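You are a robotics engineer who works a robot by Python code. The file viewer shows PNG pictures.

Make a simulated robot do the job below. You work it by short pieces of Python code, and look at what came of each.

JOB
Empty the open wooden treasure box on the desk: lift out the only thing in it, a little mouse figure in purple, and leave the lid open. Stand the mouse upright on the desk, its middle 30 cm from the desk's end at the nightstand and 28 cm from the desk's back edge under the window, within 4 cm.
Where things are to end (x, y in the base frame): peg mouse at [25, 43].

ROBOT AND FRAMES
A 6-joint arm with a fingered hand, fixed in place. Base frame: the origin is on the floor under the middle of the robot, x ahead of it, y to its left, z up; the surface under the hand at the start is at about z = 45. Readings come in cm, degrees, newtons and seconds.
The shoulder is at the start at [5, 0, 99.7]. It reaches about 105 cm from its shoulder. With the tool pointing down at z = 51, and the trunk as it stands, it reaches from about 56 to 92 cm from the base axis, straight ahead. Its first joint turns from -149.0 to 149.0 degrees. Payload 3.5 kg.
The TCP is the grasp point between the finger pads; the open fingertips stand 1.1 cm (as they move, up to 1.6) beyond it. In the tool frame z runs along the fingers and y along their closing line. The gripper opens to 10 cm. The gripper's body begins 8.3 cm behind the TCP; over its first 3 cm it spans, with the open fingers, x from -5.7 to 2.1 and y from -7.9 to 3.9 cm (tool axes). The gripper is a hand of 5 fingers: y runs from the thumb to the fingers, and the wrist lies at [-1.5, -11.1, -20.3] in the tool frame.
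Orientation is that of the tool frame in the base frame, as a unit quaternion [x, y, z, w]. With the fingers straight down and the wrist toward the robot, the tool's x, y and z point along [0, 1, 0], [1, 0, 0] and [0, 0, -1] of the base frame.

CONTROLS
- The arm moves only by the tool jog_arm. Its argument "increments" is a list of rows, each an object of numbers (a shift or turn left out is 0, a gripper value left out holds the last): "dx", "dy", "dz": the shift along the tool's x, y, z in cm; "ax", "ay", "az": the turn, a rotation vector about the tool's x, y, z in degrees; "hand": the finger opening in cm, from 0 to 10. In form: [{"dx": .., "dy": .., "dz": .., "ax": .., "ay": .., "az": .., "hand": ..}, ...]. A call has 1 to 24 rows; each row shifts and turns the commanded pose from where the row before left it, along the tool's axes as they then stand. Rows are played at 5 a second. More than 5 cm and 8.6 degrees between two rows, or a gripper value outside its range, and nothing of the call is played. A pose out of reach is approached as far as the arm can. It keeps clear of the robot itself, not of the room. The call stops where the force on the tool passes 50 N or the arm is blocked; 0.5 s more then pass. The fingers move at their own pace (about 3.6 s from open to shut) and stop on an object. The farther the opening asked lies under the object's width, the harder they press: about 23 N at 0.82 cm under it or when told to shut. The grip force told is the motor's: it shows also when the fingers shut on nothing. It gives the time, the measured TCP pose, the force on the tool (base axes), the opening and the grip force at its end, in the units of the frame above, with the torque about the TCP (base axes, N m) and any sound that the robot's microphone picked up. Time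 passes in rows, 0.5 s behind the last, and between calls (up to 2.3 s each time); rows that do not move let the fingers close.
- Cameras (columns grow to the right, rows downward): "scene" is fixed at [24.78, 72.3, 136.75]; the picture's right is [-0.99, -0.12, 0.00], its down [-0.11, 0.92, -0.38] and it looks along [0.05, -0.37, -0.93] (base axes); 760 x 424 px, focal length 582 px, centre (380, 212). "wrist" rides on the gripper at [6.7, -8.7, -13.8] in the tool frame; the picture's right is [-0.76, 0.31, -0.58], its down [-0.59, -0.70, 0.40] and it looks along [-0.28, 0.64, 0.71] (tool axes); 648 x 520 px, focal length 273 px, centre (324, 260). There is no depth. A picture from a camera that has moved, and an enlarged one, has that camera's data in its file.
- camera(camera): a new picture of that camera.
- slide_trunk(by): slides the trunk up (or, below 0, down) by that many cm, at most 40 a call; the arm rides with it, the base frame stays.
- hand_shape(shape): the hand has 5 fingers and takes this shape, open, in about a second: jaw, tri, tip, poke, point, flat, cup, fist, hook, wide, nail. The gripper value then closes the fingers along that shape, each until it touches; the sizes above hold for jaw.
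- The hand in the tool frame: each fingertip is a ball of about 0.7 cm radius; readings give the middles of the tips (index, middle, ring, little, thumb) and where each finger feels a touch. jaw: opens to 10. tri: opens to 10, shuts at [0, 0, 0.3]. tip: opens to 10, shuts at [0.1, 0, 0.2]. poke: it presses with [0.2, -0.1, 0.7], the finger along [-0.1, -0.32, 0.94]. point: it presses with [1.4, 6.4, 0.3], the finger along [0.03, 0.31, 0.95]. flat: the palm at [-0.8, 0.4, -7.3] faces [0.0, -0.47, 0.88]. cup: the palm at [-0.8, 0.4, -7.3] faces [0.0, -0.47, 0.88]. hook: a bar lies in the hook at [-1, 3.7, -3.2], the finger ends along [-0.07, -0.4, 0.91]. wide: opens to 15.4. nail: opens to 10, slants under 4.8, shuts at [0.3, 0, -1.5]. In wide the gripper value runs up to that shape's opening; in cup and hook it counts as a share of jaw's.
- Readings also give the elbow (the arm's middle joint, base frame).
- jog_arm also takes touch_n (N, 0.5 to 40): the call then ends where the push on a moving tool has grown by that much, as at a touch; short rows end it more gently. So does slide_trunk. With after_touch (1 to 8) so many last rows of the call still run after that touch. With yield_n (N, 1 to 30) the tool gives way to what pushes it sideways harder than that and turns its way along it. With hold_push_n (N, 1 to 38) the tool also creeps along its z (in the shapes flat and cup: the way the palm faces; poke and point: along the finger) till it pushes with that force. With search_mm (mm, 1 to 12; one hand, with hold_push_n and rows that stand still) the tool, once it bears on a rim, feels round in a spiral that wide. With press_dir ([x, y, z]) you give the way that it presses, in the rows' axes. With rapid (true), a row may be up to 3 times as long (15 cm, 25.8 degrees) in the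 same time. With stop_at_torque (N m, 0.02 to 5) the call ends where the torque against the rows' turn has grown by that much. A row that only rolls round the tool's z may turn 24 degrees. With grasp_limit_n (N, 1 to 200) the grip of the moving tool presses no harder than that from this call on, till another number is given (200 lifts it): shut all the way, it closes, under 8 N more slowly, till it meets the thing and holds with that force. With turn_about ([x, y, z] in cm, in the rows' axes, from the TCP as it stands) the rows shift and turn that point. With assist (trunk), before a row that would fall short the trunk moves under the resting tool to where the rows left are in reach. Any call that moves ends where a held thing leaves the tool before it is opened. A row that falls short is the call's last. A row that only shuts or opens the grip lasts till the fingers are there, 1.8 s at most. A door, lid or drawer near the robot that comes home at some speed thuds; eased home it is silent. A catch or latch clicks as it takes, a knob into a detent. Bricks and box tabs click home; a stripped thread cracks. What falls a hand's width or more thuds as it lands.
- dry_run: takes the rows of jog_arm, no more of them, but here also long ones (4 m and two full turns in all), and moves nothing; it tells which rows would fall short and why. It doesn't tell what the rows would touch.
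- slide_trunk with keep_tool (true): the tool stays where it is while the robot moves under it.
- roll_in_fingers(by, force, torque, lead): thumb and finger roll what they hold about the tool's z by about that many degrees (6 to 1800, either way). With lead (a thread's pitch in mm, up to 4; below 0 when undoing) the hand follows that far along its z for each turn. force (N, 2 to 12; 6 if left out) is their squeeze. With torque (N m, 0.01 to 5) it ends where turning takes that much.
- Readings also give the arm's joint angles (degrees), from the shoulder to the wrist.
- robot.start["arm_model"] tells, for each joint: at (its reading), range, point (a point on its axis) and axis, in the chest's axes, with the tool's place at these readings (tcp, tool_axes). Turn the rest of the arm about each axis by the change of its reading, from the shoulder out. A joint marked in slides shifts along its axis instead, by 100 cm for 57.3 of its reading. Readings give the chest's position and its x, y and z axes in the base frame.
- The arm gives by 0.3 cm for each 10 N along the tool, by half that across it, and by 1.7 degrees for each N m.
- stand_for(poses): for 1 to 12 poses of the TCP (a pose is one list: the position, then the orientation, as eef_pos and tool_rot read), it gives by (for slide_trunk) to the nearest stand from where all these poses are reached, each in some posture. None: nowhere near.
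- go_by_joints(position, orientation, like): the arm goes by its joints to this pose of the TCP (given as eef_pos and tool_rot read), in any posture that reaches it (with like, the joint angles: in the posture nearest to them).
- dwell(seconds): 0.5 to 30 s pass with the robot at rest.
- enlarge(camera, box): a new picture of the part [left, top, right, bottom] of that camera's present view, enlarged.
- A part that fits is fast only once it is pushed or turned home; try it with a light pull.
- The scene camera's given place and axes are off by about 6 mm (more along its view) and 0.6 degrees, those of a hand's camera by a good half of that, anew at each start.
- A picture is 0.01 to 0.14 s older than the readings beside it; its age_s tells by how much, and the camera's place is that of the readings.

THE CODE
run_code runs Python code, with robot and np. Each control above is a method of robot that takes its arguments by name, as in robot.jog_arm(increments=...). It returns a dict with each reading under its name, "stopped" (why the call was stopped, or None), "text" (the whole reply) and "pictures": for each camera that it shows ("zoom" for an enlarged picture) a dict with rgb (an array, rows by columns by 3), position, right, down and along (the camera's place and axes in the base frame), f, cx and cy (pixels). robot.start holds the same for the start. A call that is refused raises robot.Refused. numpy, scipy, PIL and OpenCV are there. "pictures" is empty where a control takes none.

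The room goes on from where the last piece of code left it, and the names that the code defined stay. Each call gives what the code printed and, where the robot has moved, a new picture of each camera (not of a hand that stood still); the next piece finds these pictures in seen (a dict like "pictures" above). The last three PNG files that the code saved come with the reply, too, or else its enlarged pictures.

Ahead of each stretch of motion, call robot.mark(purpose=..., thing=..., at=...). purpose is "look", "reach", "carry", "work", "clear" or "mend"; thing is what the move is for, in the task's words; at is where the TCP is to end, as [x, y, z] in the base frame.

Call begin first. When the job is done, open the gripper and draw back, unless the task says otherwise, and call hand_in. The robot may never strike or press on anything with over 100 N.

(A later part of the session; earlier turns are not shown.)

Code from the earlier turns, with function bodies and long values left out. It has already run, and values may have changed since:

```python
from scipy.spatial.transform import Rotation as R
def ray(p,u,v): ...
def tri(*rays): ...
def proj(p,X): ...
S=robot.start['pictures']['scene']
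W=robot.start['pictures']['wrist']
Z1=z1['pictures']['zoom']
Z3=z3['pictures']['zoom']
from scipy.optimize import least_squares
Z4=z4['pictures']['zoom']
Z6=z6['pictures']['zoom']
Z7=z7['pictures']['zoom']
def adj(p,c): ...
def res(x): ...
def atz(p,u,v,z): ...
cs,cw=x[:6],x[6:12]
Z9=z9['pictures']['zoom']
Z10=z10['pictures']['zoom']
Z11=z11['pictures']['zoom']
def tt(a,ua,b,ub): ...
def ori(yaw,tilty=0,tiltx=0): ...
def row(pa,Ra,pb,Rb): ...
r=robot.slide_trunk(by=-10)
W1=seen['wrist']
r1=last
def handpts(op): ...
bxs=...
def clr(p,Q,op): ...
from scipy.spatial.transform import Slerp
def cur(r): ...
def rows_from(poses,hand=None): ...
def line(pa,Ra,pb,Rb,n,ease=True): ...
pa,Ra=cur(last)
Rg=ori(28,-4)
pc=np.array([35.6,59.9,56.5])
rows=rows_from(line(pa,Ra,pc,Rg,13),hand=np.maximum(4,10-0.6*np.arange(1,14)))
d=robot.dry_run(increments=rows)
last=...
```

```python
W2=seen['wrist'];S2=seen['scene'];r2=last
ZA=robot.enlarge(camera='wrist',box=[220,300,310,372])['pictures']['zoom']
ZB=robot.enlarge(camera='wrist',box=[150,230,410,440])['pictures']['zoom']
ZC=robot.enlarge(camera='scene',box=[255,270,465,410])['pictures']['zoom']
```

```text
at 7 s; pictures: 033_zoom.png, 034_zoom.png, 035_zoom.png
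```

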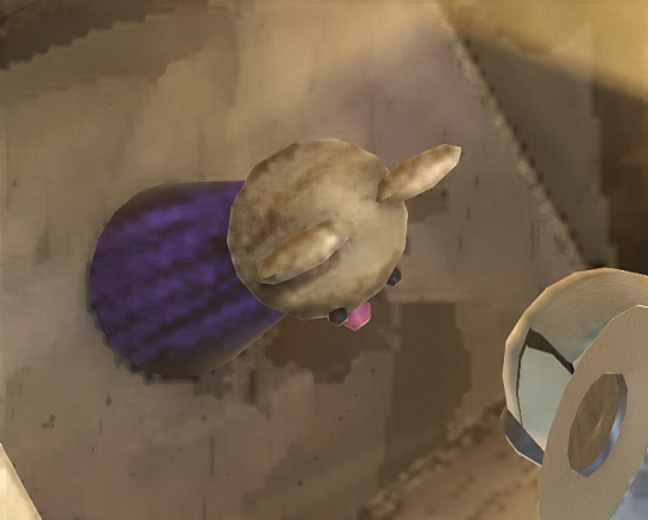

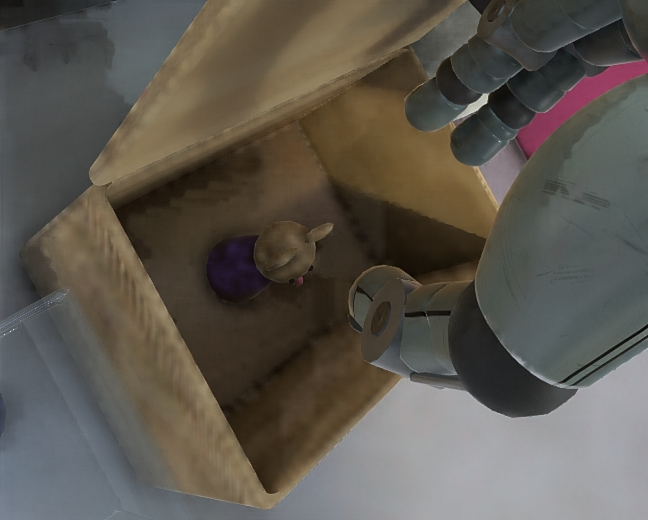

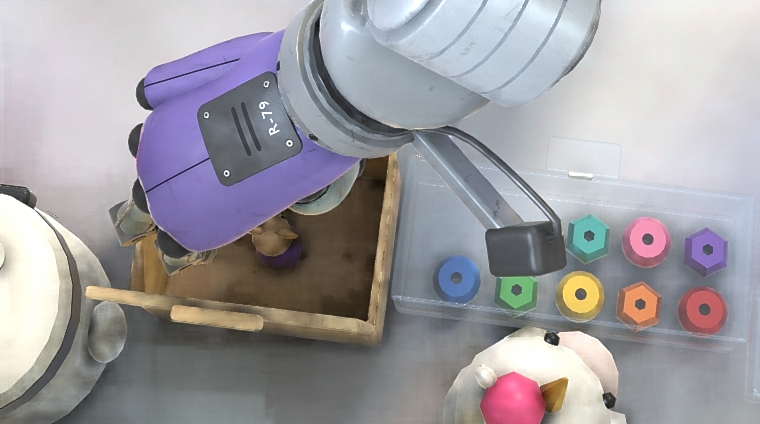

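```python
def adjw(p,c,r):
    Q=R.from_quat(r['tool_rot']);return adj(p,np.r_[Q.apply(c[:3]),Q.apply(c[3:6])])
r0=robot.start
def tipw(r,i):
    p,Q=cur(r);return p+Q.apply(r['fingertips'][i])
def res2(x):
    cs,cw=x[:6],x[6:12]
    bx,by,yaw,L,Wd,H,t,zd,tf=x[12:21]
    pts=x[21:].reshape(-1,3)
    c,s=np.cos(np.radians(yaw)),np.sin(np.radians(yaw))
    def B(a,b,z): return np.array([bx+c*a-s*b,by+s*a+c*b,zd+z])
    r=[]
    def os_(P,X,uv,sg): r.extend((proj(adj(P,cs),X)-uv)/sg)
    def ow(P,rr,X,uv,sg): r.extend((proj(adjw(P,cw,rr),X)-uv)/sg)
    l,w=L/2,Wd/2
    os_(Z1,B(l-t,-w+t,H),(243,84),3);os_(Z1,B(-l+t,-w+t,H),(528,115),3);os_(Z1,B(l-t,-w+t,tf),(270,124),4)
    os_(Z1,B(-l,w,0),(517,363),4);os_(Z1,B(l,-w,H),(233,73),4);os_(Z1,B(-l,-w,H),(539,108),4)
    ow(Z6,r0,B(l-t,-w+t,H),(559,337),4);ow(Z6,r0,B(l-t,w-t,H),(160,106),4);ow(Z6,r0,B(l-t,w-t,tf),(218,243),5)
    ow(Z6,r0,B(l,-w,0),(561,425),5);ow(Z6,r0,B(l,-w,H),(580,328),5);ow(Z7,r0,B(-l,-w,0),(113,368),5)
    ow(ZB,r2,B(-l+t,-w+t,H),(270,496),3);ow(ZB,r2,B(-l,-w,H),(270,511),3);ow(ZB,r2,B(-l,w,0),(19,249),3)
    ow(ZB,r2,B(l-t,w-t,tf),(298,121),3);ow(ZB,r2,B(-l+t,w-t,H),(104,187),3);ow(ZB,r2,B(l-t,w-t,H),(408,49),4)
    ow(W1,r1,B(l,-w,H),(133,272),1.5)
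    for X,(a,b,c_) in zip(pts,[((387,110),(263,305),(357,315)),((269,163),(264,162),(461,150)),((465,190),(54,347),(259,277)),((354,116),(276,268),(392,275)),((411,123),(217,323),(338,316)),((374,189),(176,266),(318,229))]):
        os_(Z4,X,a,4);ow(Z3,r0,X,b,5);ow(ZA,r2,X,c_,5)
    os_(Z1,pts[6],(141,294),3);ow(W2,r2,pts[6],(390,182),1.5)
    os_(Z1,pts[7],(503,338),3);ow(W2,r2,pts[7],(243,219),1.5)
    ow(Z9,r0,tipw(r0,0),(107,288),8);ow(Z9,r0,tipw(r0,1),(172,354),8)
    ow(ZB,r2,tipw(r2,0),(427,110),4);ow(ZB,r2,tipw(r2,1),(472,145),4)
    os_(Z11,tipw(r0,0),(168,322),6)
    r.extend(cs[:3]/[.5,.5,.8]);r.extend(cs[3:]/.45);r.extend(cw[:3]/.3);r.extend(cw[3:]/.3)
    r.append((zd-45)/.7)
    return np.array(r)
x0=np.r_[np.zeros(12),35.6,60,0,11.6,8.7,8,.35,45,.4,np.tile([35,59,50],6),41,65,62,30,65,62]
sol=least_squares(res2,x0);x=sol.x;cs,cw=x[:6],x[6:12]
print(cs,cw);print(x[12:21]);print(x[21:].reshape(-1,3));print(sol.fun)
A=adjw(ZA,cw,r2);hc=x[21:].reshape(-1,3)[5]
print('head r',np.linalg.norm(hc-A['position'])*87/A['f'])
for z in (45,45.3,45.6,46,47,48,48.5): print(z,proj(A,[hc[0],hc[1],z]),proj(A,[hc[0]-1.15,hc[1]+.3,z]))
p2,Q2=cur(r2)
for n,a,b in (('idx pip hub',(493,14),(178,268)),):
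    X,e=tri(ray(adjw(ZB,cw,r2),*a),ray(adj(ZC,cs),*b));print(n,Q2.inv().apply(X-p2),e)
for n,uv,dz in (('mid pip corner',(108,209),3.7),('mid pip corner2',(124,246),3.7),('idx pip corner',(170,276),3.9),('idx mcp',(176,258),7.9),('thumb',(362,175),6.5),('cam',(566,268),14),('cam',(490,278),14)):
    print(n,atz(adj(ZC,cs),*uv,p2[2]+dz)-p2)
print('unicorn ear',tri(ray(adjw(W2,cw,r2),25,289),ray(adj(ZC,cs),486,376)))
```

```text
[ 0.2   0.03 -0.22  0.34 -0.45 -0.31] [-0.13 -0.17 -0.07  0.28  0.13 -0.41]
[35.49 59.97 -0.1  11.39  8.41  8.71  0.22 44.46  0.59]
[[35.47 58.87 48.82]
 [36.84 59.96 50.15]
 [34.11 60.   49.91]
 [35.9  59.06 49.15]
 [35.07 59.05 49.16]
 [35.46 59.98 48.98]
 [41.2  65.01 61.9 ]
 [29.37 64.97 62.53]]
[-1.32 -1.15  0.05 -0.16 -0.07 -0.19 -0.56  0.4   0.3   0.24 -1.02  0.31
  0.31 -0.34 -1.16  0.19  0.28 -0.3  -0.06 -0.74 -0.16  0.92 -0.76 -0.11
  0.16 -0.41 -0.88  0.05 -0.41  0.4  -0.39 -0.31  0.98  0.82  0.53 -0.04
  0.6   0.92  0.21  0.27  0.23  0.26  0.21 -0.18 -0.04 -0.26 -0.09 -0.13
 -0.18 -0.05  0.09  0.25  0.18  0.39  0.2  -0.2  -0.06  0.19 -0.    0.06
  0.11  0.15  0.19  0.04  0.13  0.06  0.05 -0.17  0.44 -0.1   0.23 -0.07
 -0.02 -0.38  0.07  0.67  0.47  0.51 -0.29 -0.52 -0.25 -0.15 -0.38  0.4
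 -1.26 -0.07  0.33 -0.55  0.81 -0.69  0.88 -0.18  0.4   0.07 -0.28  0.76
 -1.01 -0.69 -0.44 -0.58 -0.23  0.95  0.42 -1.37 -0.77]
head r 1.0471312742782375
45 [170.89 279.93] [ 82.61 308.07]
45.3 [180.83 276.36] [ 92.12 304.63]
45.6 [190.93 272.73] [101.8  301.12]
46 [204.67 267.8 ] [114.96 296.34]
47 [240.42 254.95] [149.27 283.9 ]
48 [278.34 241.33] [185.73 270.68]
48.5 [298.16 234.2 ] [204.83 263.76]
idx pip hub [ 1.66  3.67 -2.9 ] [0.03, 0.03]
mid pip corner [5.63 1.34 3.7 ]
mid pip corner2 [4.66 2.81 3.7 ]
idx pip corner [2.46 3.83 3.9 ]
idx mcp [1.65 3.56 7.9 ]
thumb [-5.23 -0.85  6.5 ]
cam [-13.67   3.01  14.  ]
cam [-10.94   3.69  14.  ]
unicorn ear (array([24.43, 66.06, 58.28]), [0.03, 0.03])
at 7 s; pictures: none, as the robot has not moved
```

```python
def attoolx(P,uv,r,xx):
    p,Q=cur(r);o,d=ray(P,*uv);o=Q.inv().apply(o-p);d=Q.inv().apply(d);return o+d*(xx-o[0])/d[0]
for xx in (0.9,1.1,1.3): print('thumb ip',attoolx(adjw(ZB,cw,r2),(380,317),r2,xx), attoolx(adjw(Z10,cw,r0),(114,414),r0,xx))
for xx in (0.3,0.6): print('thumb mcp',attoolx(adjw(ZB,cw,r2),(527,338),r2,xx))
for xx in (1.7,1.9): print('idx pip',attoolx(adjw(ZB,cw,r2),(493,14),r2,xx),attoolx(adjw(Z9,cw,r0),(196,187),r0,xx))
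ZD=robot.enlarge(camera='scene',box=[265,315,355,378])['pictures']['zoom']
ZE=robot.enlarge(camera='wrist',box=[300,190,430,300])['pictures']['zoom']
```

```text
thumb ip [ 0.9  -3.98 -1.65] [ 0.9 -5.9 -2.4]
thumb ip [ 1.1  -4.14 -2.07] [ 1.1  -6.   -2.81]
thumb ip [ 1.3  -4.31 -2.49] [ 1.3  -6.1  -3.22]
thumb mcp [ 0.3  -4.57 -5.53]
thumb mcp [ 0.6  -4.76 -5.91]
idx pip [ 1.7   3.64 -2.94] [ 1.7   3.81 -4.18]
idx pip [ 1.9   3.14 -3.38] [ 1.9   3.29 -4.59]
at 7 s; pictures: 036_zoom.png, 037_zoom.png
```

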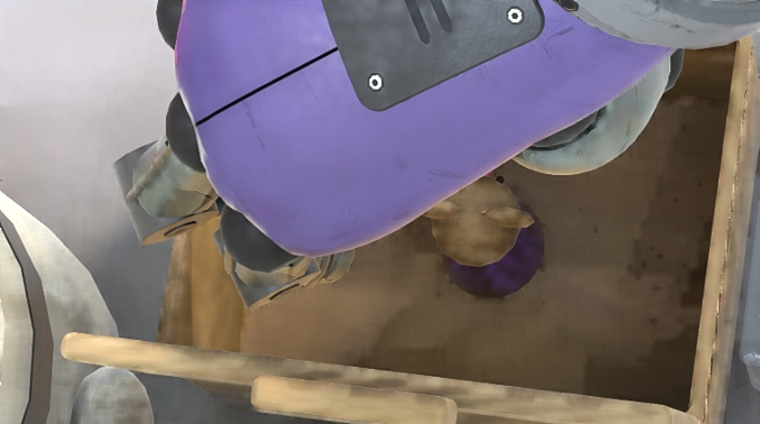

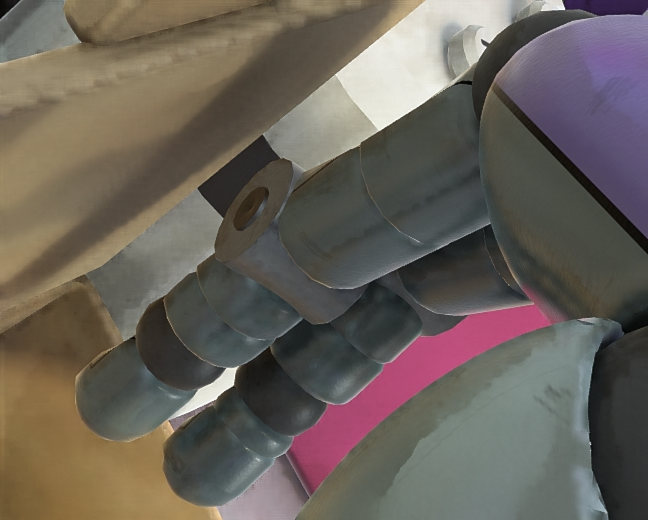

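```python
D=adj(ZD,cs)
for uv,dz in (((114,163),3.6),((142,246),3.6),((247,311),3.3),((272,296),3.3),((180,230),3.6)):
    X=atz(D,*uv,p2[2]+dz);print(X-p2,Q2.inv().apply(X-p2))
def handpts(op):
    e=(op-3.94)/2
    ch=[[(1,2.3,-7.9,1.1),(0.95,3.4+.4*e,-3.3,1.0),(0.92,2.66+e,0.41,.7)],
        [(-1,2.9,-7.9,1.1),(-1,4.7+.5*e,-3.6,1.05),(-.88,2.74+e,.45,.7)],
        [(-2.9,2.3,-8,1.1),(-2.7,2.2,-3.7,1.0),(-2.5,-.1,-3.2,.75),(-2.4,-1.7,-4.2,.7)],
        [(-4.5,1.5,-8.3,1.),(-4.,1.3,-4.7,.9),(-3.6,-.3,-4.3,.7),(-3.35,-1.58,-4.95,.65)],
        [(.7,-3.2,-10.3,1.9),(.4,-4.6+.3*e,-5.7,1.35),(.1,-4.2+.6*e,-2.3,1.1),(0,-2.8+e,.23,.8)],
        [(1.2,2.,-8.6,1.2),(.9,-3.5,-12.5,1.5)]]
    out=[]
    for c in ch:
        c=np.array(c)
        for a,b in zip(c[:-1],c[1:]): out+= [a+(b-a)*t for t in np.linspace(0,1,8)]
    return np.array(out)
bxs={'front':([29.8,55.76,44],[41.2,56.05,53.15]),'back':([29.8,63.9,44],[41.2,64.2,53.15]),'-x':([29.8,55.8,44],[30.07,64.2,53.15]),'+x':([40.92,55.8,44],[41.2,64.2,53.15]),'lid':([29.6,64.2,53],[41.3,65.2,56]),'lid2':([29.6,64.4,56],[41.3,65.2,62.5])}
M=np.array([35.46,59.98,48.98])
out=[]
for yaw in (20,25,30,35,40):
  for ty in (2,0,-2,-4,-6):
    for tx in (-6,-3,0,3,6):
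      Q=ori(yaw,ty,tx);p=M-Q.apply([0,.15,0.05])
      cl=[clr(p+[0,0,dz],Q,3.3) for dz in (0,1,2,3)]
      c={k:min(c_[k] for c_ in cl) for k in cl[0]}
      out.append((min(c.values()),yaw,ty,tx,c))
out.sort(key=lambda a:-a[0])
for o in out[:12]:print(o)
```

```text
[5.61 1.35 3.6 ] [-1.69  5.59 -3.48]
[4.78 2.84 3.6 ] [ 0.01  5.56 -3.6 ]
[2.61 3.78 3.3 ] [ 1.87  4.09 -3.43]
[2.19 3.45 3.3 ] [ 1.78  3.56 -3.42]
[4.11 2.46 3.6 ] [-0.01  4.79 -3.6 ]
(0.16, 35, -2, 3, {'front': 0.3, 'back': 0.16, '-x': 0.27, '+x': 0.16, 'lid': 0.46, 'lid2': 0.67})
(0.09, 35, 0, 3, {'front': 0.13, 'back': 0.25, '-x': 0.36, '+x': 0.09, 'lid': 0.55, 'lid2': 0.8})
(0.07, 35, -4, 3, {'front': 0.48, 'back': 0.07, '-x': 0.18, '+x': 0.23, 'lid': 0.37, 'lid2': 0.43})
(0.05, 35, -2, 0, {'front': 0.17, 'back': 0.26, '-x': 0.05, '+x': 0.31, 'lid': 0.56, 'lid2': 0.8})
(0.05, 40, 2, 6, {'front': 0.06, 'back': 0.05, '-x': 0.88, '+x': 0.06, 'lid': 0.35, 'lid2': 0.63})
(0.03, 40, 0, 3, {'front': 0.03, 'back': 0.08, '-x': 0.57, '+x': 0.26, 'lid': 0.38, 'lid2': 0.63})
(0.01, 30, -2, 3, {'front': 0.19, 'back': 0.36, '-x': 0.1, '+x': 0.01, 'lid': 0.66, 'lid2': 0.77})
(0.01, 30, -4, 3, {'front': 0.37, 'back': 0.25, '-x': 0.01, '+x': 0.07, 'lid': 0.51, 'lid2': 0.52})
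(0.01, 35, -2, 6, {'front': 0.44, 'back': 0.07, '-x': 0.49, '+x': 0.01, 'lid': 0.37, 'lid2': 0.42})
(0.01, 40, -4, 0, {'front': 0.1, 'back': 0.01, '-x': 0.17, '+x': 0.57, 'lid': 0.31, 'lid2': 0.55})
(-0.01, 35, 0, 0, {'front': -0.01, 'back': 0.35, '-x': 0.13, '+x': 0.24, 'lid': 0.65, 'lid2': 0.91})
(-0.01, 40, -2, 3, {'front': 0.13, 'back': -0.01, '-x': 0.47, '+x': 0.34, 'lid': 0.29, 'lid2': 0.53})
at 7 s; pictures: none, as the robot has not moved
```

```python
def mouse_clr(p,Q,op):
    H=handpts(op);X=Q.apply(H[:,:3])+p
    pts=[np.r_[M,1.0]]
    for s in (-1,1):
        for a in np.linspace(0,2*np.pi,12,endpoint=False): pts.append(np.r_[M+[s*.85+.42*np.cos(a),0,.9+.42*np.sin(a)],.14])
    pts=np.array(pts)
    d=np.linalg.norm(X[:,None]-pts[None,:,:3],axis=2)-H[:,3:4]-pts[None,:,3]
    return round(float(d.min()),2)
out=[]
for yaw in (30,33,36,39):
  for ty in (1,0,-1,-2,-3):
    for tx in (0,1.5,3,4.5):
     for oy in (.1,.2,.3):
      Q=ori(yaw,ty,tx);p=M-Q.apply([0.05,oy,0.15])
      cl=[clr(p+[0,0,dz],Q,3.1) for dz in (0,1,2)]
      c={k:min(c_[k] for c_ in cl) for k in cl[0]}
      c['mouse']=min(mouse_clr(p+[0,0,dz],Q,3.1) for dz in (0,.5,1,1.5))
      out.append((min(c.values()),yaw,ty,tx,oy,p,c))
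out.sort(key=lambda a:-a[0])
for o in out[:8]:print(o)
```

```text
(0.21, 36, -2, 3, 0.2, array([35.33, 59.83, 49.14]), {'front': 0.29, 'back': 0.21, '-x': 0.29, '+x': 0.24, 'lid': 0.51, 'lid2': 0.72, 'mouse': 0.27})
(0.2, 36, -1, 1.5, 0.1, array([35.41, 59.89, 49.13]), {'front': 0.22, 'back': 0.25, '-x': 0.29, '+x': 0.2, 'lid': 0.55, 'lid2': 0.86, 'mouse': 0.38})
(0.2, 36, -1, 3, 0.2, array([35.33, 59.83, 49.14]), {'front': 0.24, 'back': 0.26, '-x': 0.34, '+x': 0.2, 'lid': 0.56, 'lid2': 0.84, 'mouse': 0.27})
(0.2, 36, -2, 1.5, 0.1, array([35.41, 59.89, 49.13]), {'front': 0.3, 'back': 0.2, '-x': 0.25, '+x': 0.24, 'lid': 0.5, 'lid2': 0.79, 'mouse': 0.38})
(0.18, 36, -2, 3, 0.3, array([35.25, 59.77, 49.15]), {'front': 0.23, 'back': 0.27, '-x': 0.22, '+x': 0.32, 'lid': 0.57, 'lid2': 0.78, 'mouse': 0.18})
(0.17, 36, -1, 1.5, 0.2, array([35.33, 59.83, 49.14]), {'front': 0.17, 'back': 0.31, '-x': 0.22, '+x': 0.28, 'lid': 0.61, 'lid2': 0.92, 'mouse': 0.29})
(0.17, 36, -1, 3, 0.3, array([35.25, 59.77, 49.15]), {'front': 0.19, 'back': 0.32, '-x': 0.26, '+x': 0.29, 'lid': 0.62, 'lid2': 0.9, 'mouse': 0.17})
(0.17, 36, -2, 1.5, 0.2, array([35.33, 59.83, 49.14]), {'front': 0.24, 'back': 0.26, '-x': 0.17, '+x': 0.32, 'lid': 0.56, 'lid2': 0.85, 'mouse': 0.28})
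at 7 s; pictures: none, as the robot has not moved
```

```python
Rg=ori(36,-1.5,2.2);pg=np.array([35.37,59.87,49.1])
robot.mark(purpose='reach',thing='peg mouse',at=pg.tolist())
pa,Ra=cur(last)
rows=rows_from(line(pa,Ra,pg+[0,0,2.9],Rg,9,ease=False),hand=3.15)
last=robot.jog_arm(increments=rows,touch_n=3);print(last['text']);r3=last
ZF=robot.enlarge(camera='wrist',box=[230,230,390,380])['pictures']['zoom']
ZG=robot.enlarge(camera='scene',box=[260,295,400,390])['pictures']['zoom']
print(proj(adjw(ZF,cw,r3),M))
```

```text
t: 8.7
eef_pos: [35.27, 59.9, 51.91]
tool_rot: [0.457, 0.889, -0.025, 0.004]
force: [0.3, 0.8, 0.5]
wrist_torque: [0.01, -0.03, 0.04]
opening: 3.23
finger_force: 0.1
shape: tri
fingertips: [[0.85, 2.31, 0.39], [-0.74, 2.29, 0.38], [-2.4, -1.68, -4.18], [-3.43, -1.48, -4.91], [-0.02, -2.44, 0.29]]
joint angles: [-66.9, 73.6, 0.0, 6.9, -25.7, -46.6, 44.2]
elbow: [23.75, 44.23, 75.94]
joints allow a turn about the tool's z of: [130.0, -190.0]
trunk travel left (down, up): [-39.2, 31.8]
chest position: [0.0, 0.16, 89.76]
chest axes: [[1.0, 0.0, 0.0002], [0.0, 1.0, -0.0023], [-0.0002, 0.0023, 1.0]]
[277.39 304.58]
at 9 s; pictures: scene, wrist, 039_zoom.png, 040_zoom.png
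```

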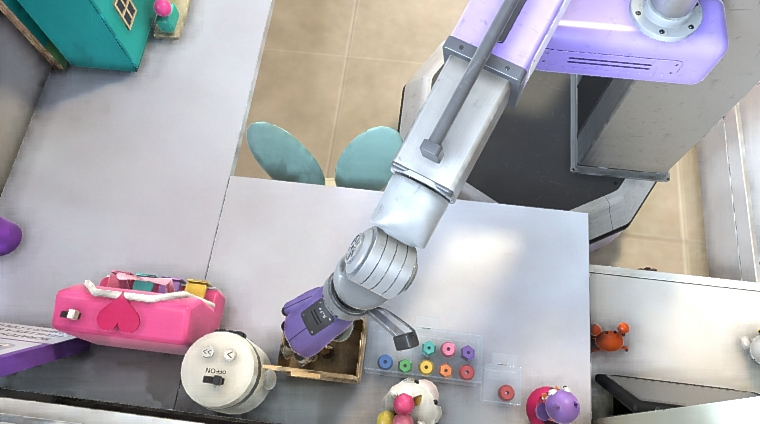

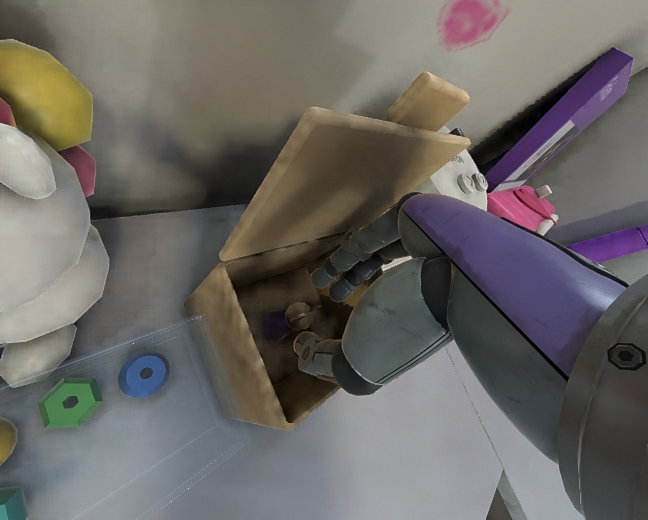

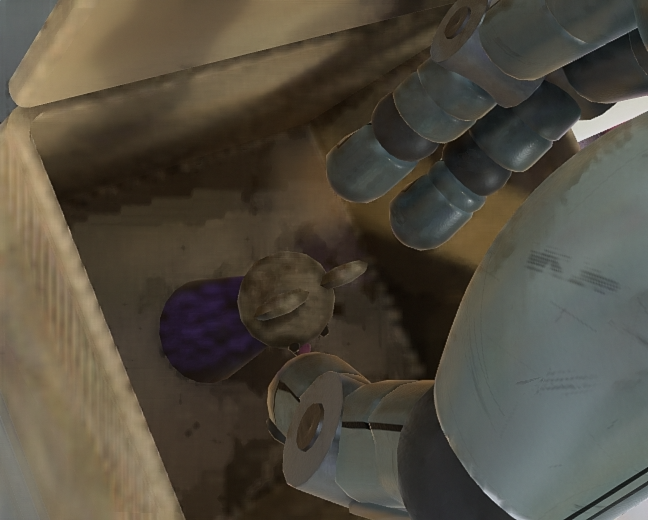

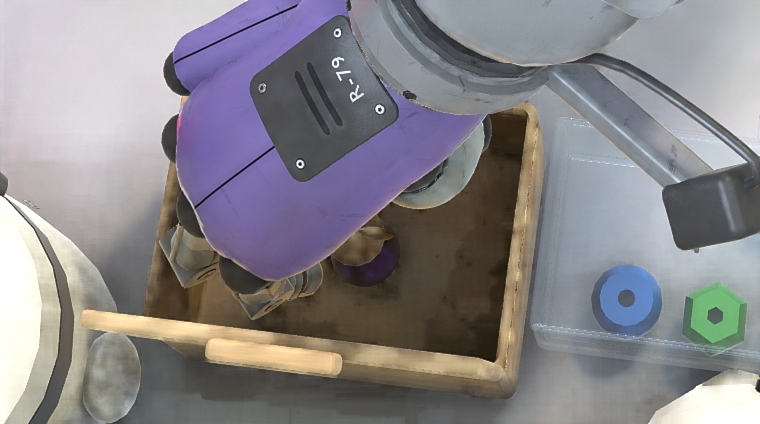

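```python
def res3(x):
    cs,cw=x[:6],x[6:12];pts=x[21:].reshape(-1,3)
    bx,by,yaw,L,Wd,H,t,zd,tf=x[12:21];c,s=np.cos(np.radians(yaw)),np.sin(np.radians(yaw))
    def B(a,b,z): return np.array([bx+c*a-s*b,by+s*a+c*b,zd+z])
    F=adjw(ZF,cw,r3);r=list(res2(x))
    for X,uv,sg in ((pts[5],(286,299),2),(pts[1],(367,264),3),(pts[2],(255,316),3),(tipw(r3,0),(357,170),3),(tipw(r3,1),(421,218),3),(B(-L/2+t,Wd/2-t,H),(30,112),4),(B(L/2-t,Wd/2-t,tf),(310,122),4)):
        r.extend((proj(F,X)-uv)/sg)
    return np.array(r)
sol=least_squares(res3,x);x=sol.x;cs,cw=x[:6],x[6:12]
print(cs,cw);print(x[12:21]);print(x[21:].reshape(-1,3));print(sol.fun[-14:])
p3,Q3=cur(r3);G=adj(ZG,cs)
for uv,dz in (((159,241),3.6),((185,289),3.6),((251,321),3.3),((492,130),6)):print(atz(G,*uv,p3[2]+dz))
M=x[21:].reshape(-1,3)[5]
print(Q3.inv().apply(M-pg), (Rg.inv()*Q3).as_rotvec(degrees=True))
```

```text
[ 0.21  0.02 -0.08  0.46 -0.45 -0.41] [-0.1  -0.17  0.1   0.21  0.27 -0.61]
[35.5  60.1  -0.2  11.39  8.43  8.92  0.23 44.21  0.88]
[[35.49 58.99 48.63]
 [36.85 60.08 50.12]
 [34.12 60.12 49.84]
 [35.91 59.18 48.97]
 [35.09 59.17 48.97]
 [35.47 60.11 49.  ]
 [41.27 65.11 61.7 ]
 [29.4  65.06 62.3 ]]
[-1.36  0.94 -1.45  0.97 -1.3   0.62 -0.56 -0.   -1.96 -0.75 -1.29  1.85
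 -0.68  0.67]
[40.69 61.87 55.51]
[39.64 63.21 55.51]
[37.52 63.89 55.21]
[30.77 57.77 57.91]
[0.14 0.23 0.08] [ 0.15 -0.2   0.38]
at 9 s; pictures: none, as the robot has not moved
```

```python
pg=np.array([35.42,59.93,49.0])
pa,Ra=cur(last)
last=robot.jog_arm(increments=rows_from(line(pa,Ra,pg,Ra,7,ease=False)),touch_n=2.5);print(last['text']);r4=last
ZH=robot.enlarge(camera='wrist',box=[230,230,390,380])['pictures']['zoom']
if last['stopped'] is None and 'touch' not in last['text']:
    last=robot.jog_arm(increments=[{'hand':0},{},{}],grasp_limit_n=6);print(last['text']);r5=last
    ZI=robot.enlarge(camera='wrist',box=[230,230,390,380])['pictures']['zoom']
ZJ=robot.enlarge(camera='scene',box=[260,295,400,390])['pictures']['zoom']
```

```text
t: 10.7
eef_pos: [35.62, 59.71, 49.05]
tool_rot: [0.457, 0.889, -0.025, 0.004]
force: [0.9, 0.7, -0.4]
wrist_torque: [0.04, -0.03, -0.03]
opening: 3.23
finger_force: 0.0
shape: tri
fingertips: [[0.85, 2.31, 0.39], [-0.74, 2.29, 0.38], [-2.4, -1.68, -4.18], [-3.43, -1.48, -4.91], [-0.02, -2.44, 0.29]]
joint angles: [-66.8, 71.0, 0.0, 7.4, -26.8, -44.2, 45.6]
elbow: [23.95, 44.16, 73.47]
joints allow a turn about the tool's z of: [140.0, -190.0]
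trunk travel left (down, up): [-39.2, 31.8]
chest position: [-0.01, 0.16, 89.76]
chest axes: [[1.0, 0.0, 0.0002], [0.0, 1.0, -0.0023], [-0.0002, 0.0023, 1.0]]
t: 13.0
eef_pos: [35.62, 59.76, 49.06]
tool_rot: [0.457, 0.889, -0.025, 0.004]
force: [0.0, 1.0, 0.2]
mean force: [0.1, 0.07, -0.01]
wrist_torque: [-0.03, 0.01, -0.01]
opening: 1.31
finger_force: 5.5
shape: tri
fingertips: [[0.92, 1.49, 0.44], [-0.76, 1.16, 0.45], [-2.29, -1.88, -5.02], [-3.22, -1.7, -5.97], [-0.01, -1.39, 0.29]]
touch: [[0.69, 1.13, 0.17], [-0.44, 0.87, 0.16], -, -, [0.14, -0.82, 0.2]]
joint angles: [-66.8, 71.1, 0.0, 7.4, -26.8, -44.3, 45.6]
elbow: [24.34, 44.25, 73.2]
joints allow a turn about the tool's z of: [140.0, -190.0]
trunk travel left (down, up): [-39.2, 31.8]
chest position: [0.0, 0.16, 89.76]
chest axes: [[1.0, 0.0, 0.0002], [0.0, 1.0, -0.0023], [-0.0002, 0.0023, 1.0]]
at 13 s; pictures: scene, wrist, 043_zoom.png, 045_zoom.png, 046_zoom.png
```

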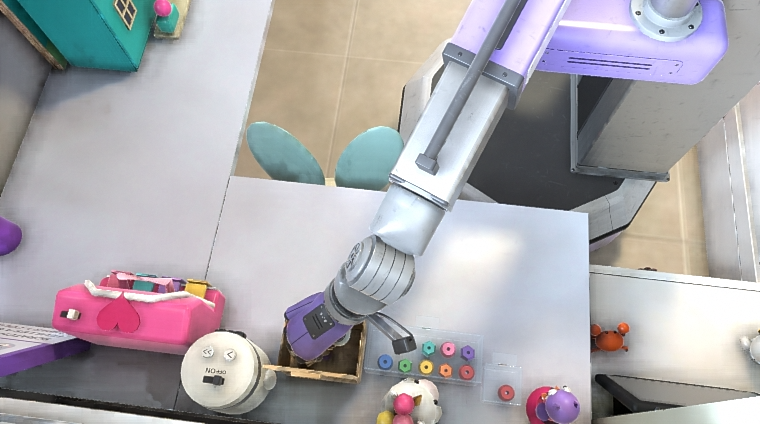

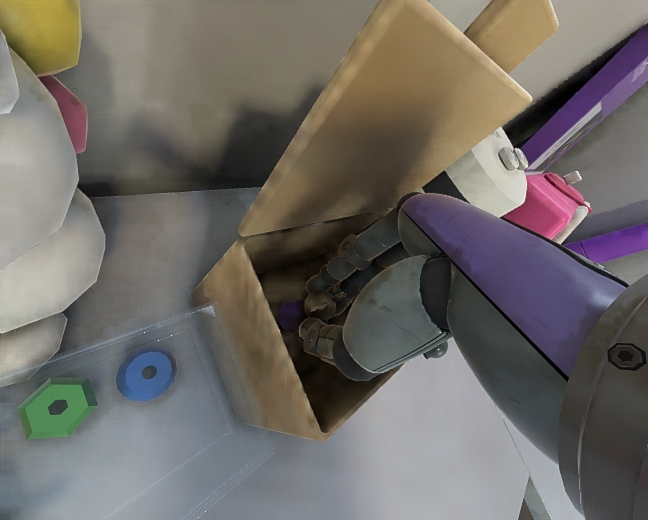

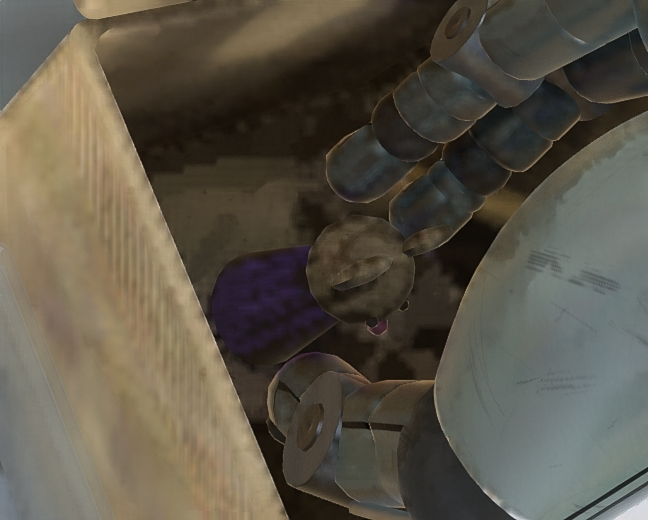

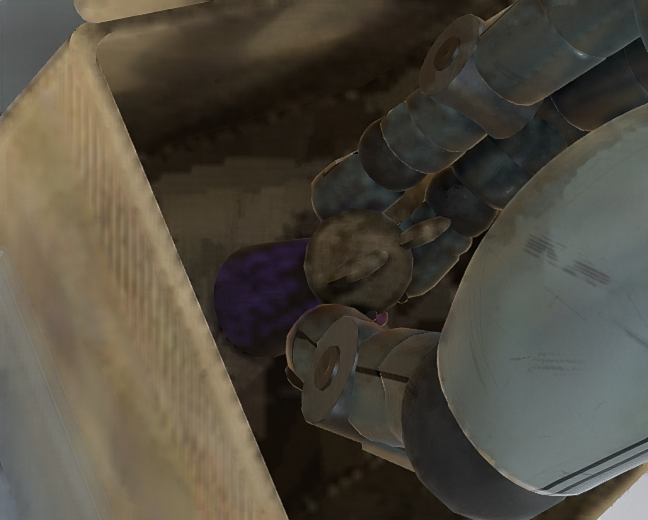

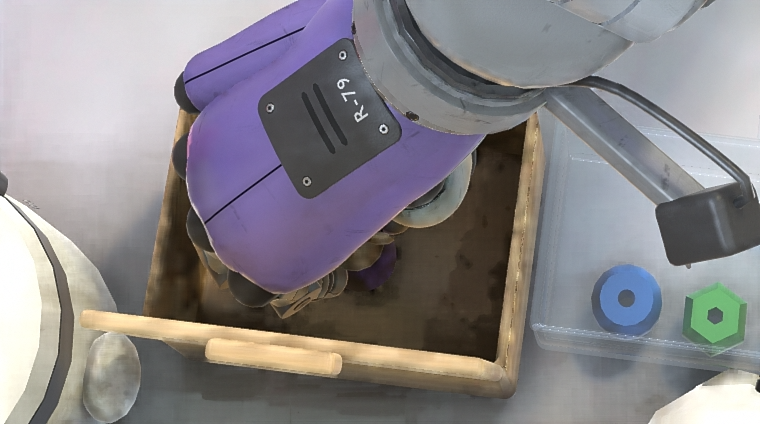

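```python
from scipy.interpolate import PchipInterpolator
pa,Ra=cur(last);Rgr=Ra
robot.mark(purpose='carry',thing='peg mouse',at=[25,43,48.6])
k=[0,1,2,4,6,8,11,15,18,20,21]
P=np.array([[*pa,0],[*pa[:2],49.7,0],[*pa[:2],51,0],[*pa[:2],54.3,0],[pa[0],pa[1]-.3,57.6,-1],[35,57.7,59.6,-8],[32,52,59,-25],[27.4,45.7,55.3,-46],[25.3,43.4,52.8,-54],[25,43,51.4,-55],[25,43,51.1,-55]])
T=PchipInterpolator(k,P)(np.arange(22))
poses=[(t[:3],R.from_euler('z',t[3],degrees=True)*Ra) for t in T]
rows=rows_from(poses)
d=robot.dry_run(increments=rows+[row(poses[-1][0],poses[-1][1],[25,43,47.8],poses[-1][1])]);print(d['text'])
if 'would fall short' not in d['text']:
    last=robot.jog_arm(increments=rows);print(last['text']);r6=last
    ZK=robot.enlarge(camera='wrist',box=[230,230,390,380])['pictures']['zoom']
    ZL=robot.enlarge(camera='scene',box=[330,200,460,290])['pictures']['zoom']
```

```text
every row is in reach
fingertips at the last pose, as now bent (base frame): [[26.6, 43.4, 47.3], [25.7, 41.9, 47.4], [22.6, 41.6, 53.0], [22.6, 40.7, 53.9], [23.6, 43.5, 47.6]]
t: 17.8
eef_pos: [25.0, 43.03, 51.09]
tool_rot: [0.815, 0.579, -0.023, -0.012]
force: [0.4, 0.3, 0.1]
wrist_torque: [-0.03, 0.0, 0.02]
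opening: 1.3
finger_force: 6.2
shape: tri
fingertips: [[0.81, 1.45, 0.4], [-0.93, 1.01, 0.37], [-2.34, -1.83, -5.53], [-3.2, -1.73, -6.24], [0.02, -1.35, 0.13]]
touch: [[0.69, 1.06, 0.1], [-0.41, 0.68, 0.23], -, -, [0.13, -0.85, 0.12]]
joint angles: [-77.5, 69.0, 0.0, 1.0, -34.9, -77.4, 106.7]
elbow: [12.98, 36.25, 75.71]
joints allow a turn about the tool's z of: [80.0, 0.0]
trunk travel left (down, up): [-39.2, 31.8]
chest position: [-0.03, 0.14, 89.76]
chest axes: [[1.0, 0.0, 0.0005], [0.0, 1.0, -0.0021], [-0.0005, 0.0021, 1.0]]
at 18 s; pictures: scene, wrist, 050_zoom.png, 051_zoom.png
```

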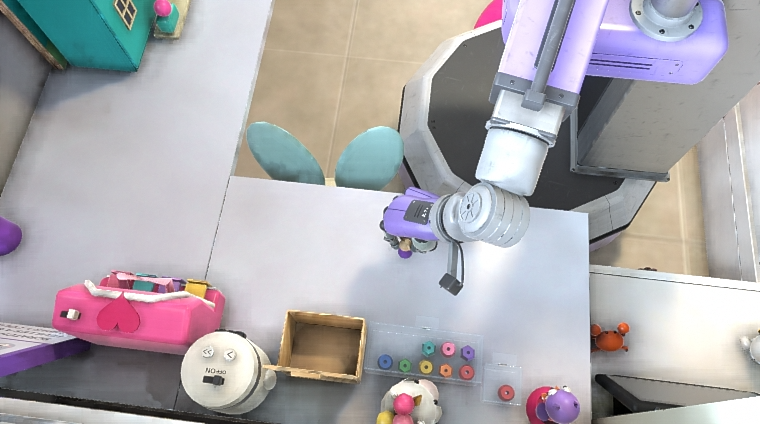

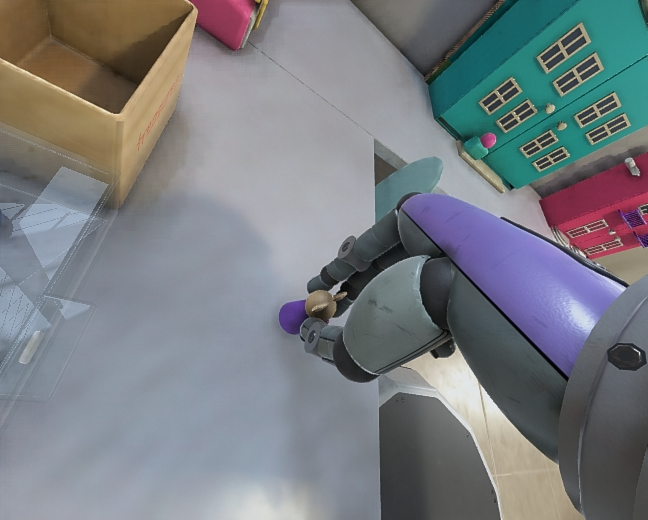

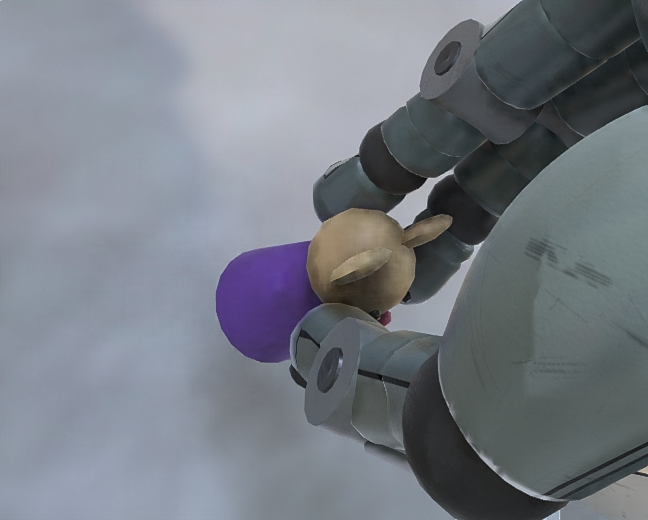

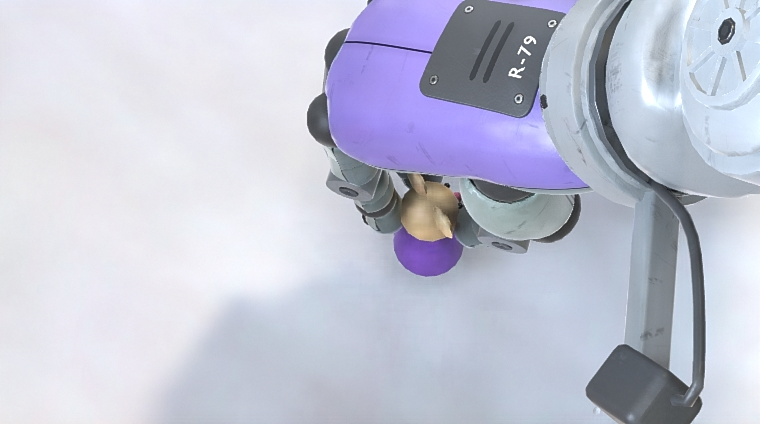

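```python
K=adjw(ZK,cw,r6);Lz=adj(ZL,cs)
h,e=tri(ray(K,361,262),ray(Lz,429,212));print(h,e)
for dz in (3.6,3.9,4.2): print(dz,proj(K,h-[0,0,dz])-proj(K,h)+[361,262],proj(Lz,h-[0,0,dz])-proj(Lz,h)+[429,212])
b,e=tri(ray(K,258,307),ray(Lz,428,244));print(b,e)
print('desk corner',tri(ray(adjw(seen['wrist'],cw,r6),374,139),ray(adjw(W,cw,r0),319,323),ray(adj(S,cs),231,176)))
for uv in ((588,213),(589,300),(590,400),(178,409),(60,397),(280,419)): print(atz(adj(S,cs),*uv,44.7))
```

```text
[25.15 43.55 51.18] [0.02, 0.02]
3.6 [263.  301.7] [425.67 245.64]
3.9 [256.02 304.53] [425.4  248.34]
4.2 [249.19 307.29] [425.14 251.02]
[25.1  43.42 47.25] [0.08, 0.08]
desk corner (array([56.87, 32.22, 44.77]), [0.11, 0.25, 0.23])
[-5.  32.2 44.7]
[-4.92 47.27 44.7 ]
[-4.81 62.62 44.7 ]
[56.51 70.99 44.7 ]
[74.76 71.35 44.7 ]
[41.02 70.62 44.7 ]
at 18 s; pictures: none, as the robot has not moved
```

```python
pa,Ra=cur(last)
st=np.cumsum([0,.45,.45,.4,.3,.2]+[.14]*11)
poses=[(pa+np.array([-.05,-.3,0])*min(1,s/1.3)-[0,0,s],Ra) for s in st]
last=robot.jog_arm(increments=rows_from(poses),touch_n=1.5);print(last['text']);r7=last
ZM=robot.enlarge(camera='wrist',box=[230,230,390,380])['pictures']['zoom']
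ZN=robot.enlarge(camera='scene',box=[330,200,460,290])['pictures']['zoom']
```

```text
t: 21.6
eef_pos: [24.8, 42.53, 47.79]
tool_rot: [0.815, 0.579, -0.023, -0.012]
force: [0.8, 0.0, -0.4]
wrist_torque: [0.05, -0.01, 0.01]
opening: 1.25
finger_force: 2.9
shape: tri
fingertips: [[0.95, 1.36, 0.28], [-0.92, 0.79, 0.17], [-2.28, -1.78, -4.88], [-3.24, -1.7, -5.64], [-0.01, -1.26, 0.18]]
touch: [[0.62, 0.88, 0.28], -, -, -, [0.05, -0.57, 0.17]]
joint angles: [-77.5, 65.5, 0.0, 1.4, -35.4, -74.6, 108.7]
elbow: [13.0, 36.33, 72.72]
joints allow a turn about the tool's z of: [80.0, -10.0]
trunk travel left (down, up): [-39.3, 31.7]
chest position: [-0.03, 0.14, 89.75]
chest axes: [[1.0, 0.0, 0.0005], [0.0, 1.0, -0.0021], [-0.0005, 0.0021, 1.0]]
stopped in row 16: the force on the tool changed by as much as was asked; the commanded pose now lies on the row's line, as far along as the tool got
at 22 s; pictures: scene, wrist, 054_zoom.png, 055_zoom.png
```

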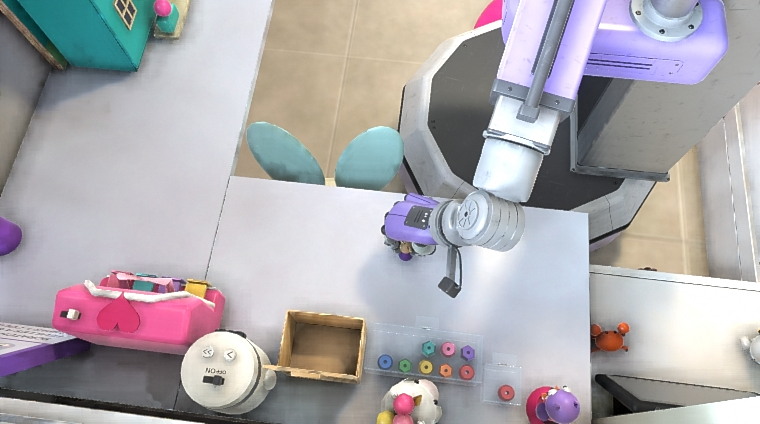

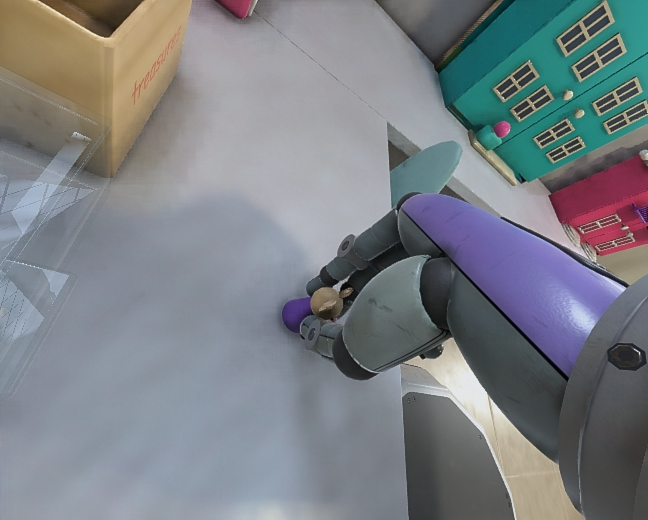

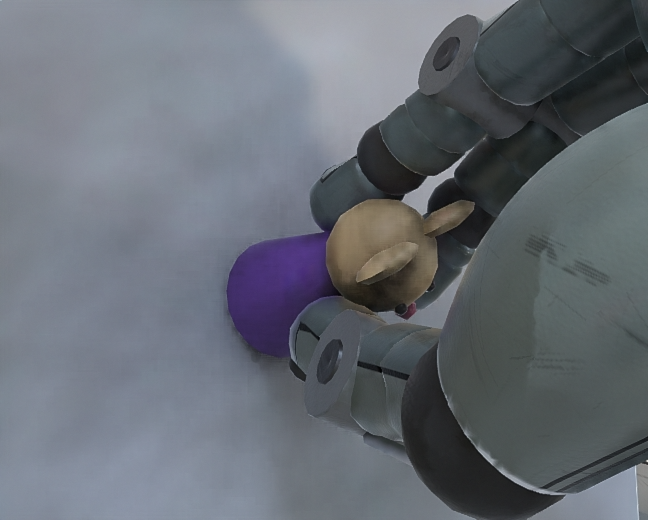

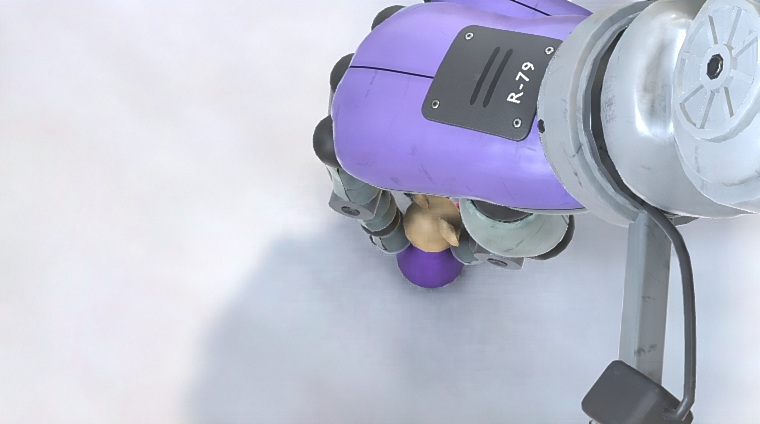

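```python
pa,Ra=cur(last)
pe=np.array([26.5,46,61])
robot.mark(purpose='clear',thing='peg mouse',at=pe.tolist())
k=[0,1,3,5,8,10]
P=np.array([pa,pa+[0,0,.6],pa+[0,0,3.2],pa+[.4,.9,6.8],pe-[.25,.5,1.5],pe])
T=PchipInterpolator(k,P)(np.arange(11))
rows=[{'hand':4.5}]+rows_from([(t,Ra) for t in T],hand=np.linspace(5,10,10))
d=robot.dry_run(increments=rows);print(d['text'])
if 'would fall short' not in d['text']:
    last=robot.jog_arm(increments=rows);print(last['text']);r8=last
    ZO=robot.enlarge(camera='wrist',box=[190,310,330,430])['pictures']['zoom']
    ZP=robot.enlarge(camera='scene',box=[330,200,460,290])['pictures']['zoom']
    ZQ=robot.enlarge(camera='scene',box=[260,290,390,400])['pictures']['zoom']
```

```text
every row is in reach
fingertips at the last pose, as now bent (base frame): [[28.2, 46.6, 60.7], [27.1, 45.1, 60.9], [24.4, 44.7, 66.2], [24.2, 43.8, 66.9], [25.4, 46.6, 61.0]]
t: 25.6
eef_pos: [26.6, 46.16, 61.15]
tool_rot: [0.815, 0.579, -0.023, -0.012]
force: [-0.1, -0.2, 0.6]
wrist_torque: [-0.03, -0.01, 0.01]
opening: 9.92
finger_force: 0.0
shape: tri
fingertips: [[0.94, 5.44, -0.01], [-0.89, 5.69, 0.44], [-2.25, -1.64, -4.12], [-3.29, -1.56, -4.88], [-0.01, -5.83, 0.23]]
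joint angles: [-76.5, 81.2, 0.0, 1.4, -34.1, -86.9, 98.9]
elbow: [14.37, 38.82, 83.59]
joints allow a turn about the tool's z of: [60.0, -10.0]
trunk travel left (down, up): [-39.3, 31.7]
chest position: [-0.03, 0.14, 89.76]
chest axes: [[1.0, 0.0, 0.0004], [0.0, 1.0, -0.0022], [-0.0004, 0.0022, 1.0]]
at 26 s; pictures: scene, wrist, 059_zoom.png, 060_zoom.png, 061_zoom.png
```

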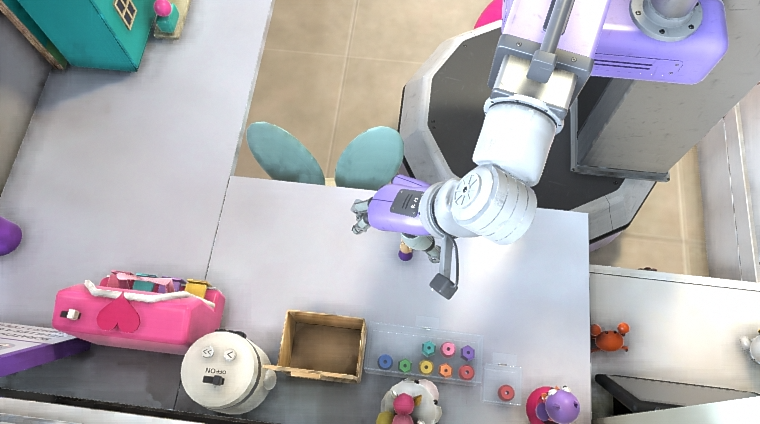

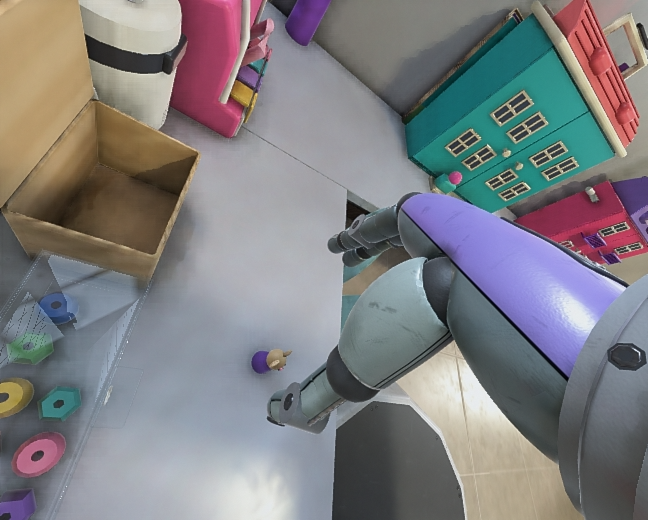

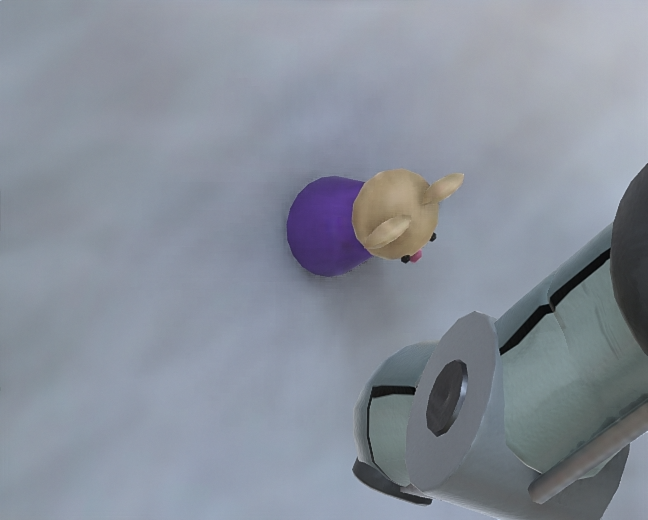

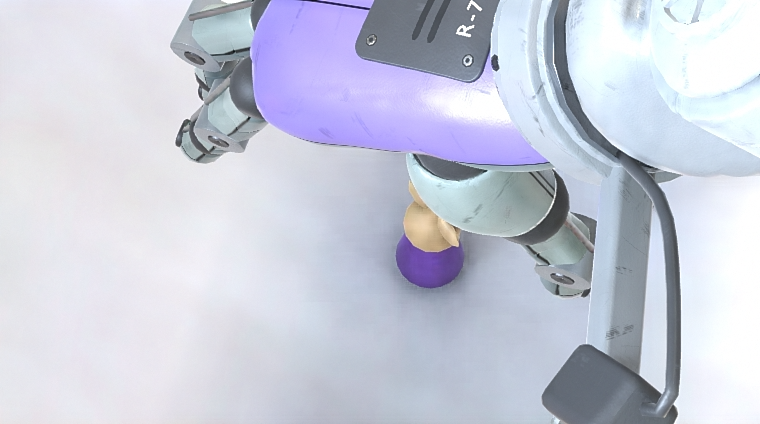

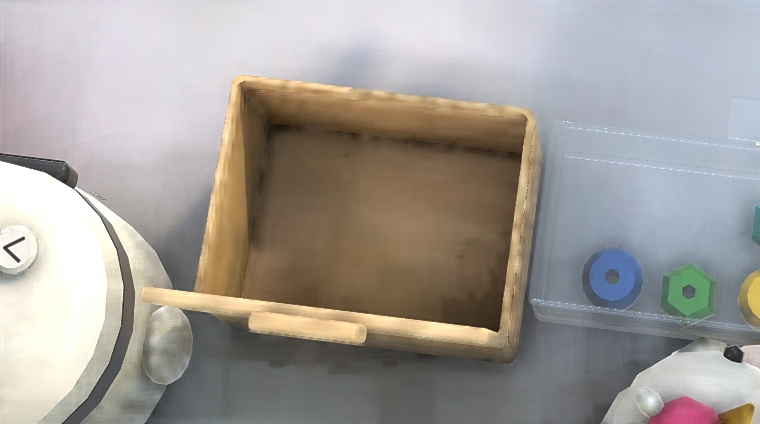

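```python
O=adjw(ZO,cw,r8);Pz=adj(ZP,cs)
print('head',tri(ray(O,396,214),ray(Pz,430,225)));print('base',tri(ray(O,331,227),ray(Pz,429,258)))
```

```text
head (array([25.  , 43.24, 49.19]), [0.08, 0.08])
base (array([24.94, 43.31, 45.77]), [0.07, 0.07])
at 26 s; pictures: none, as the robot has not moved
```

Request:
hand_in()

```text
Handed in.
```

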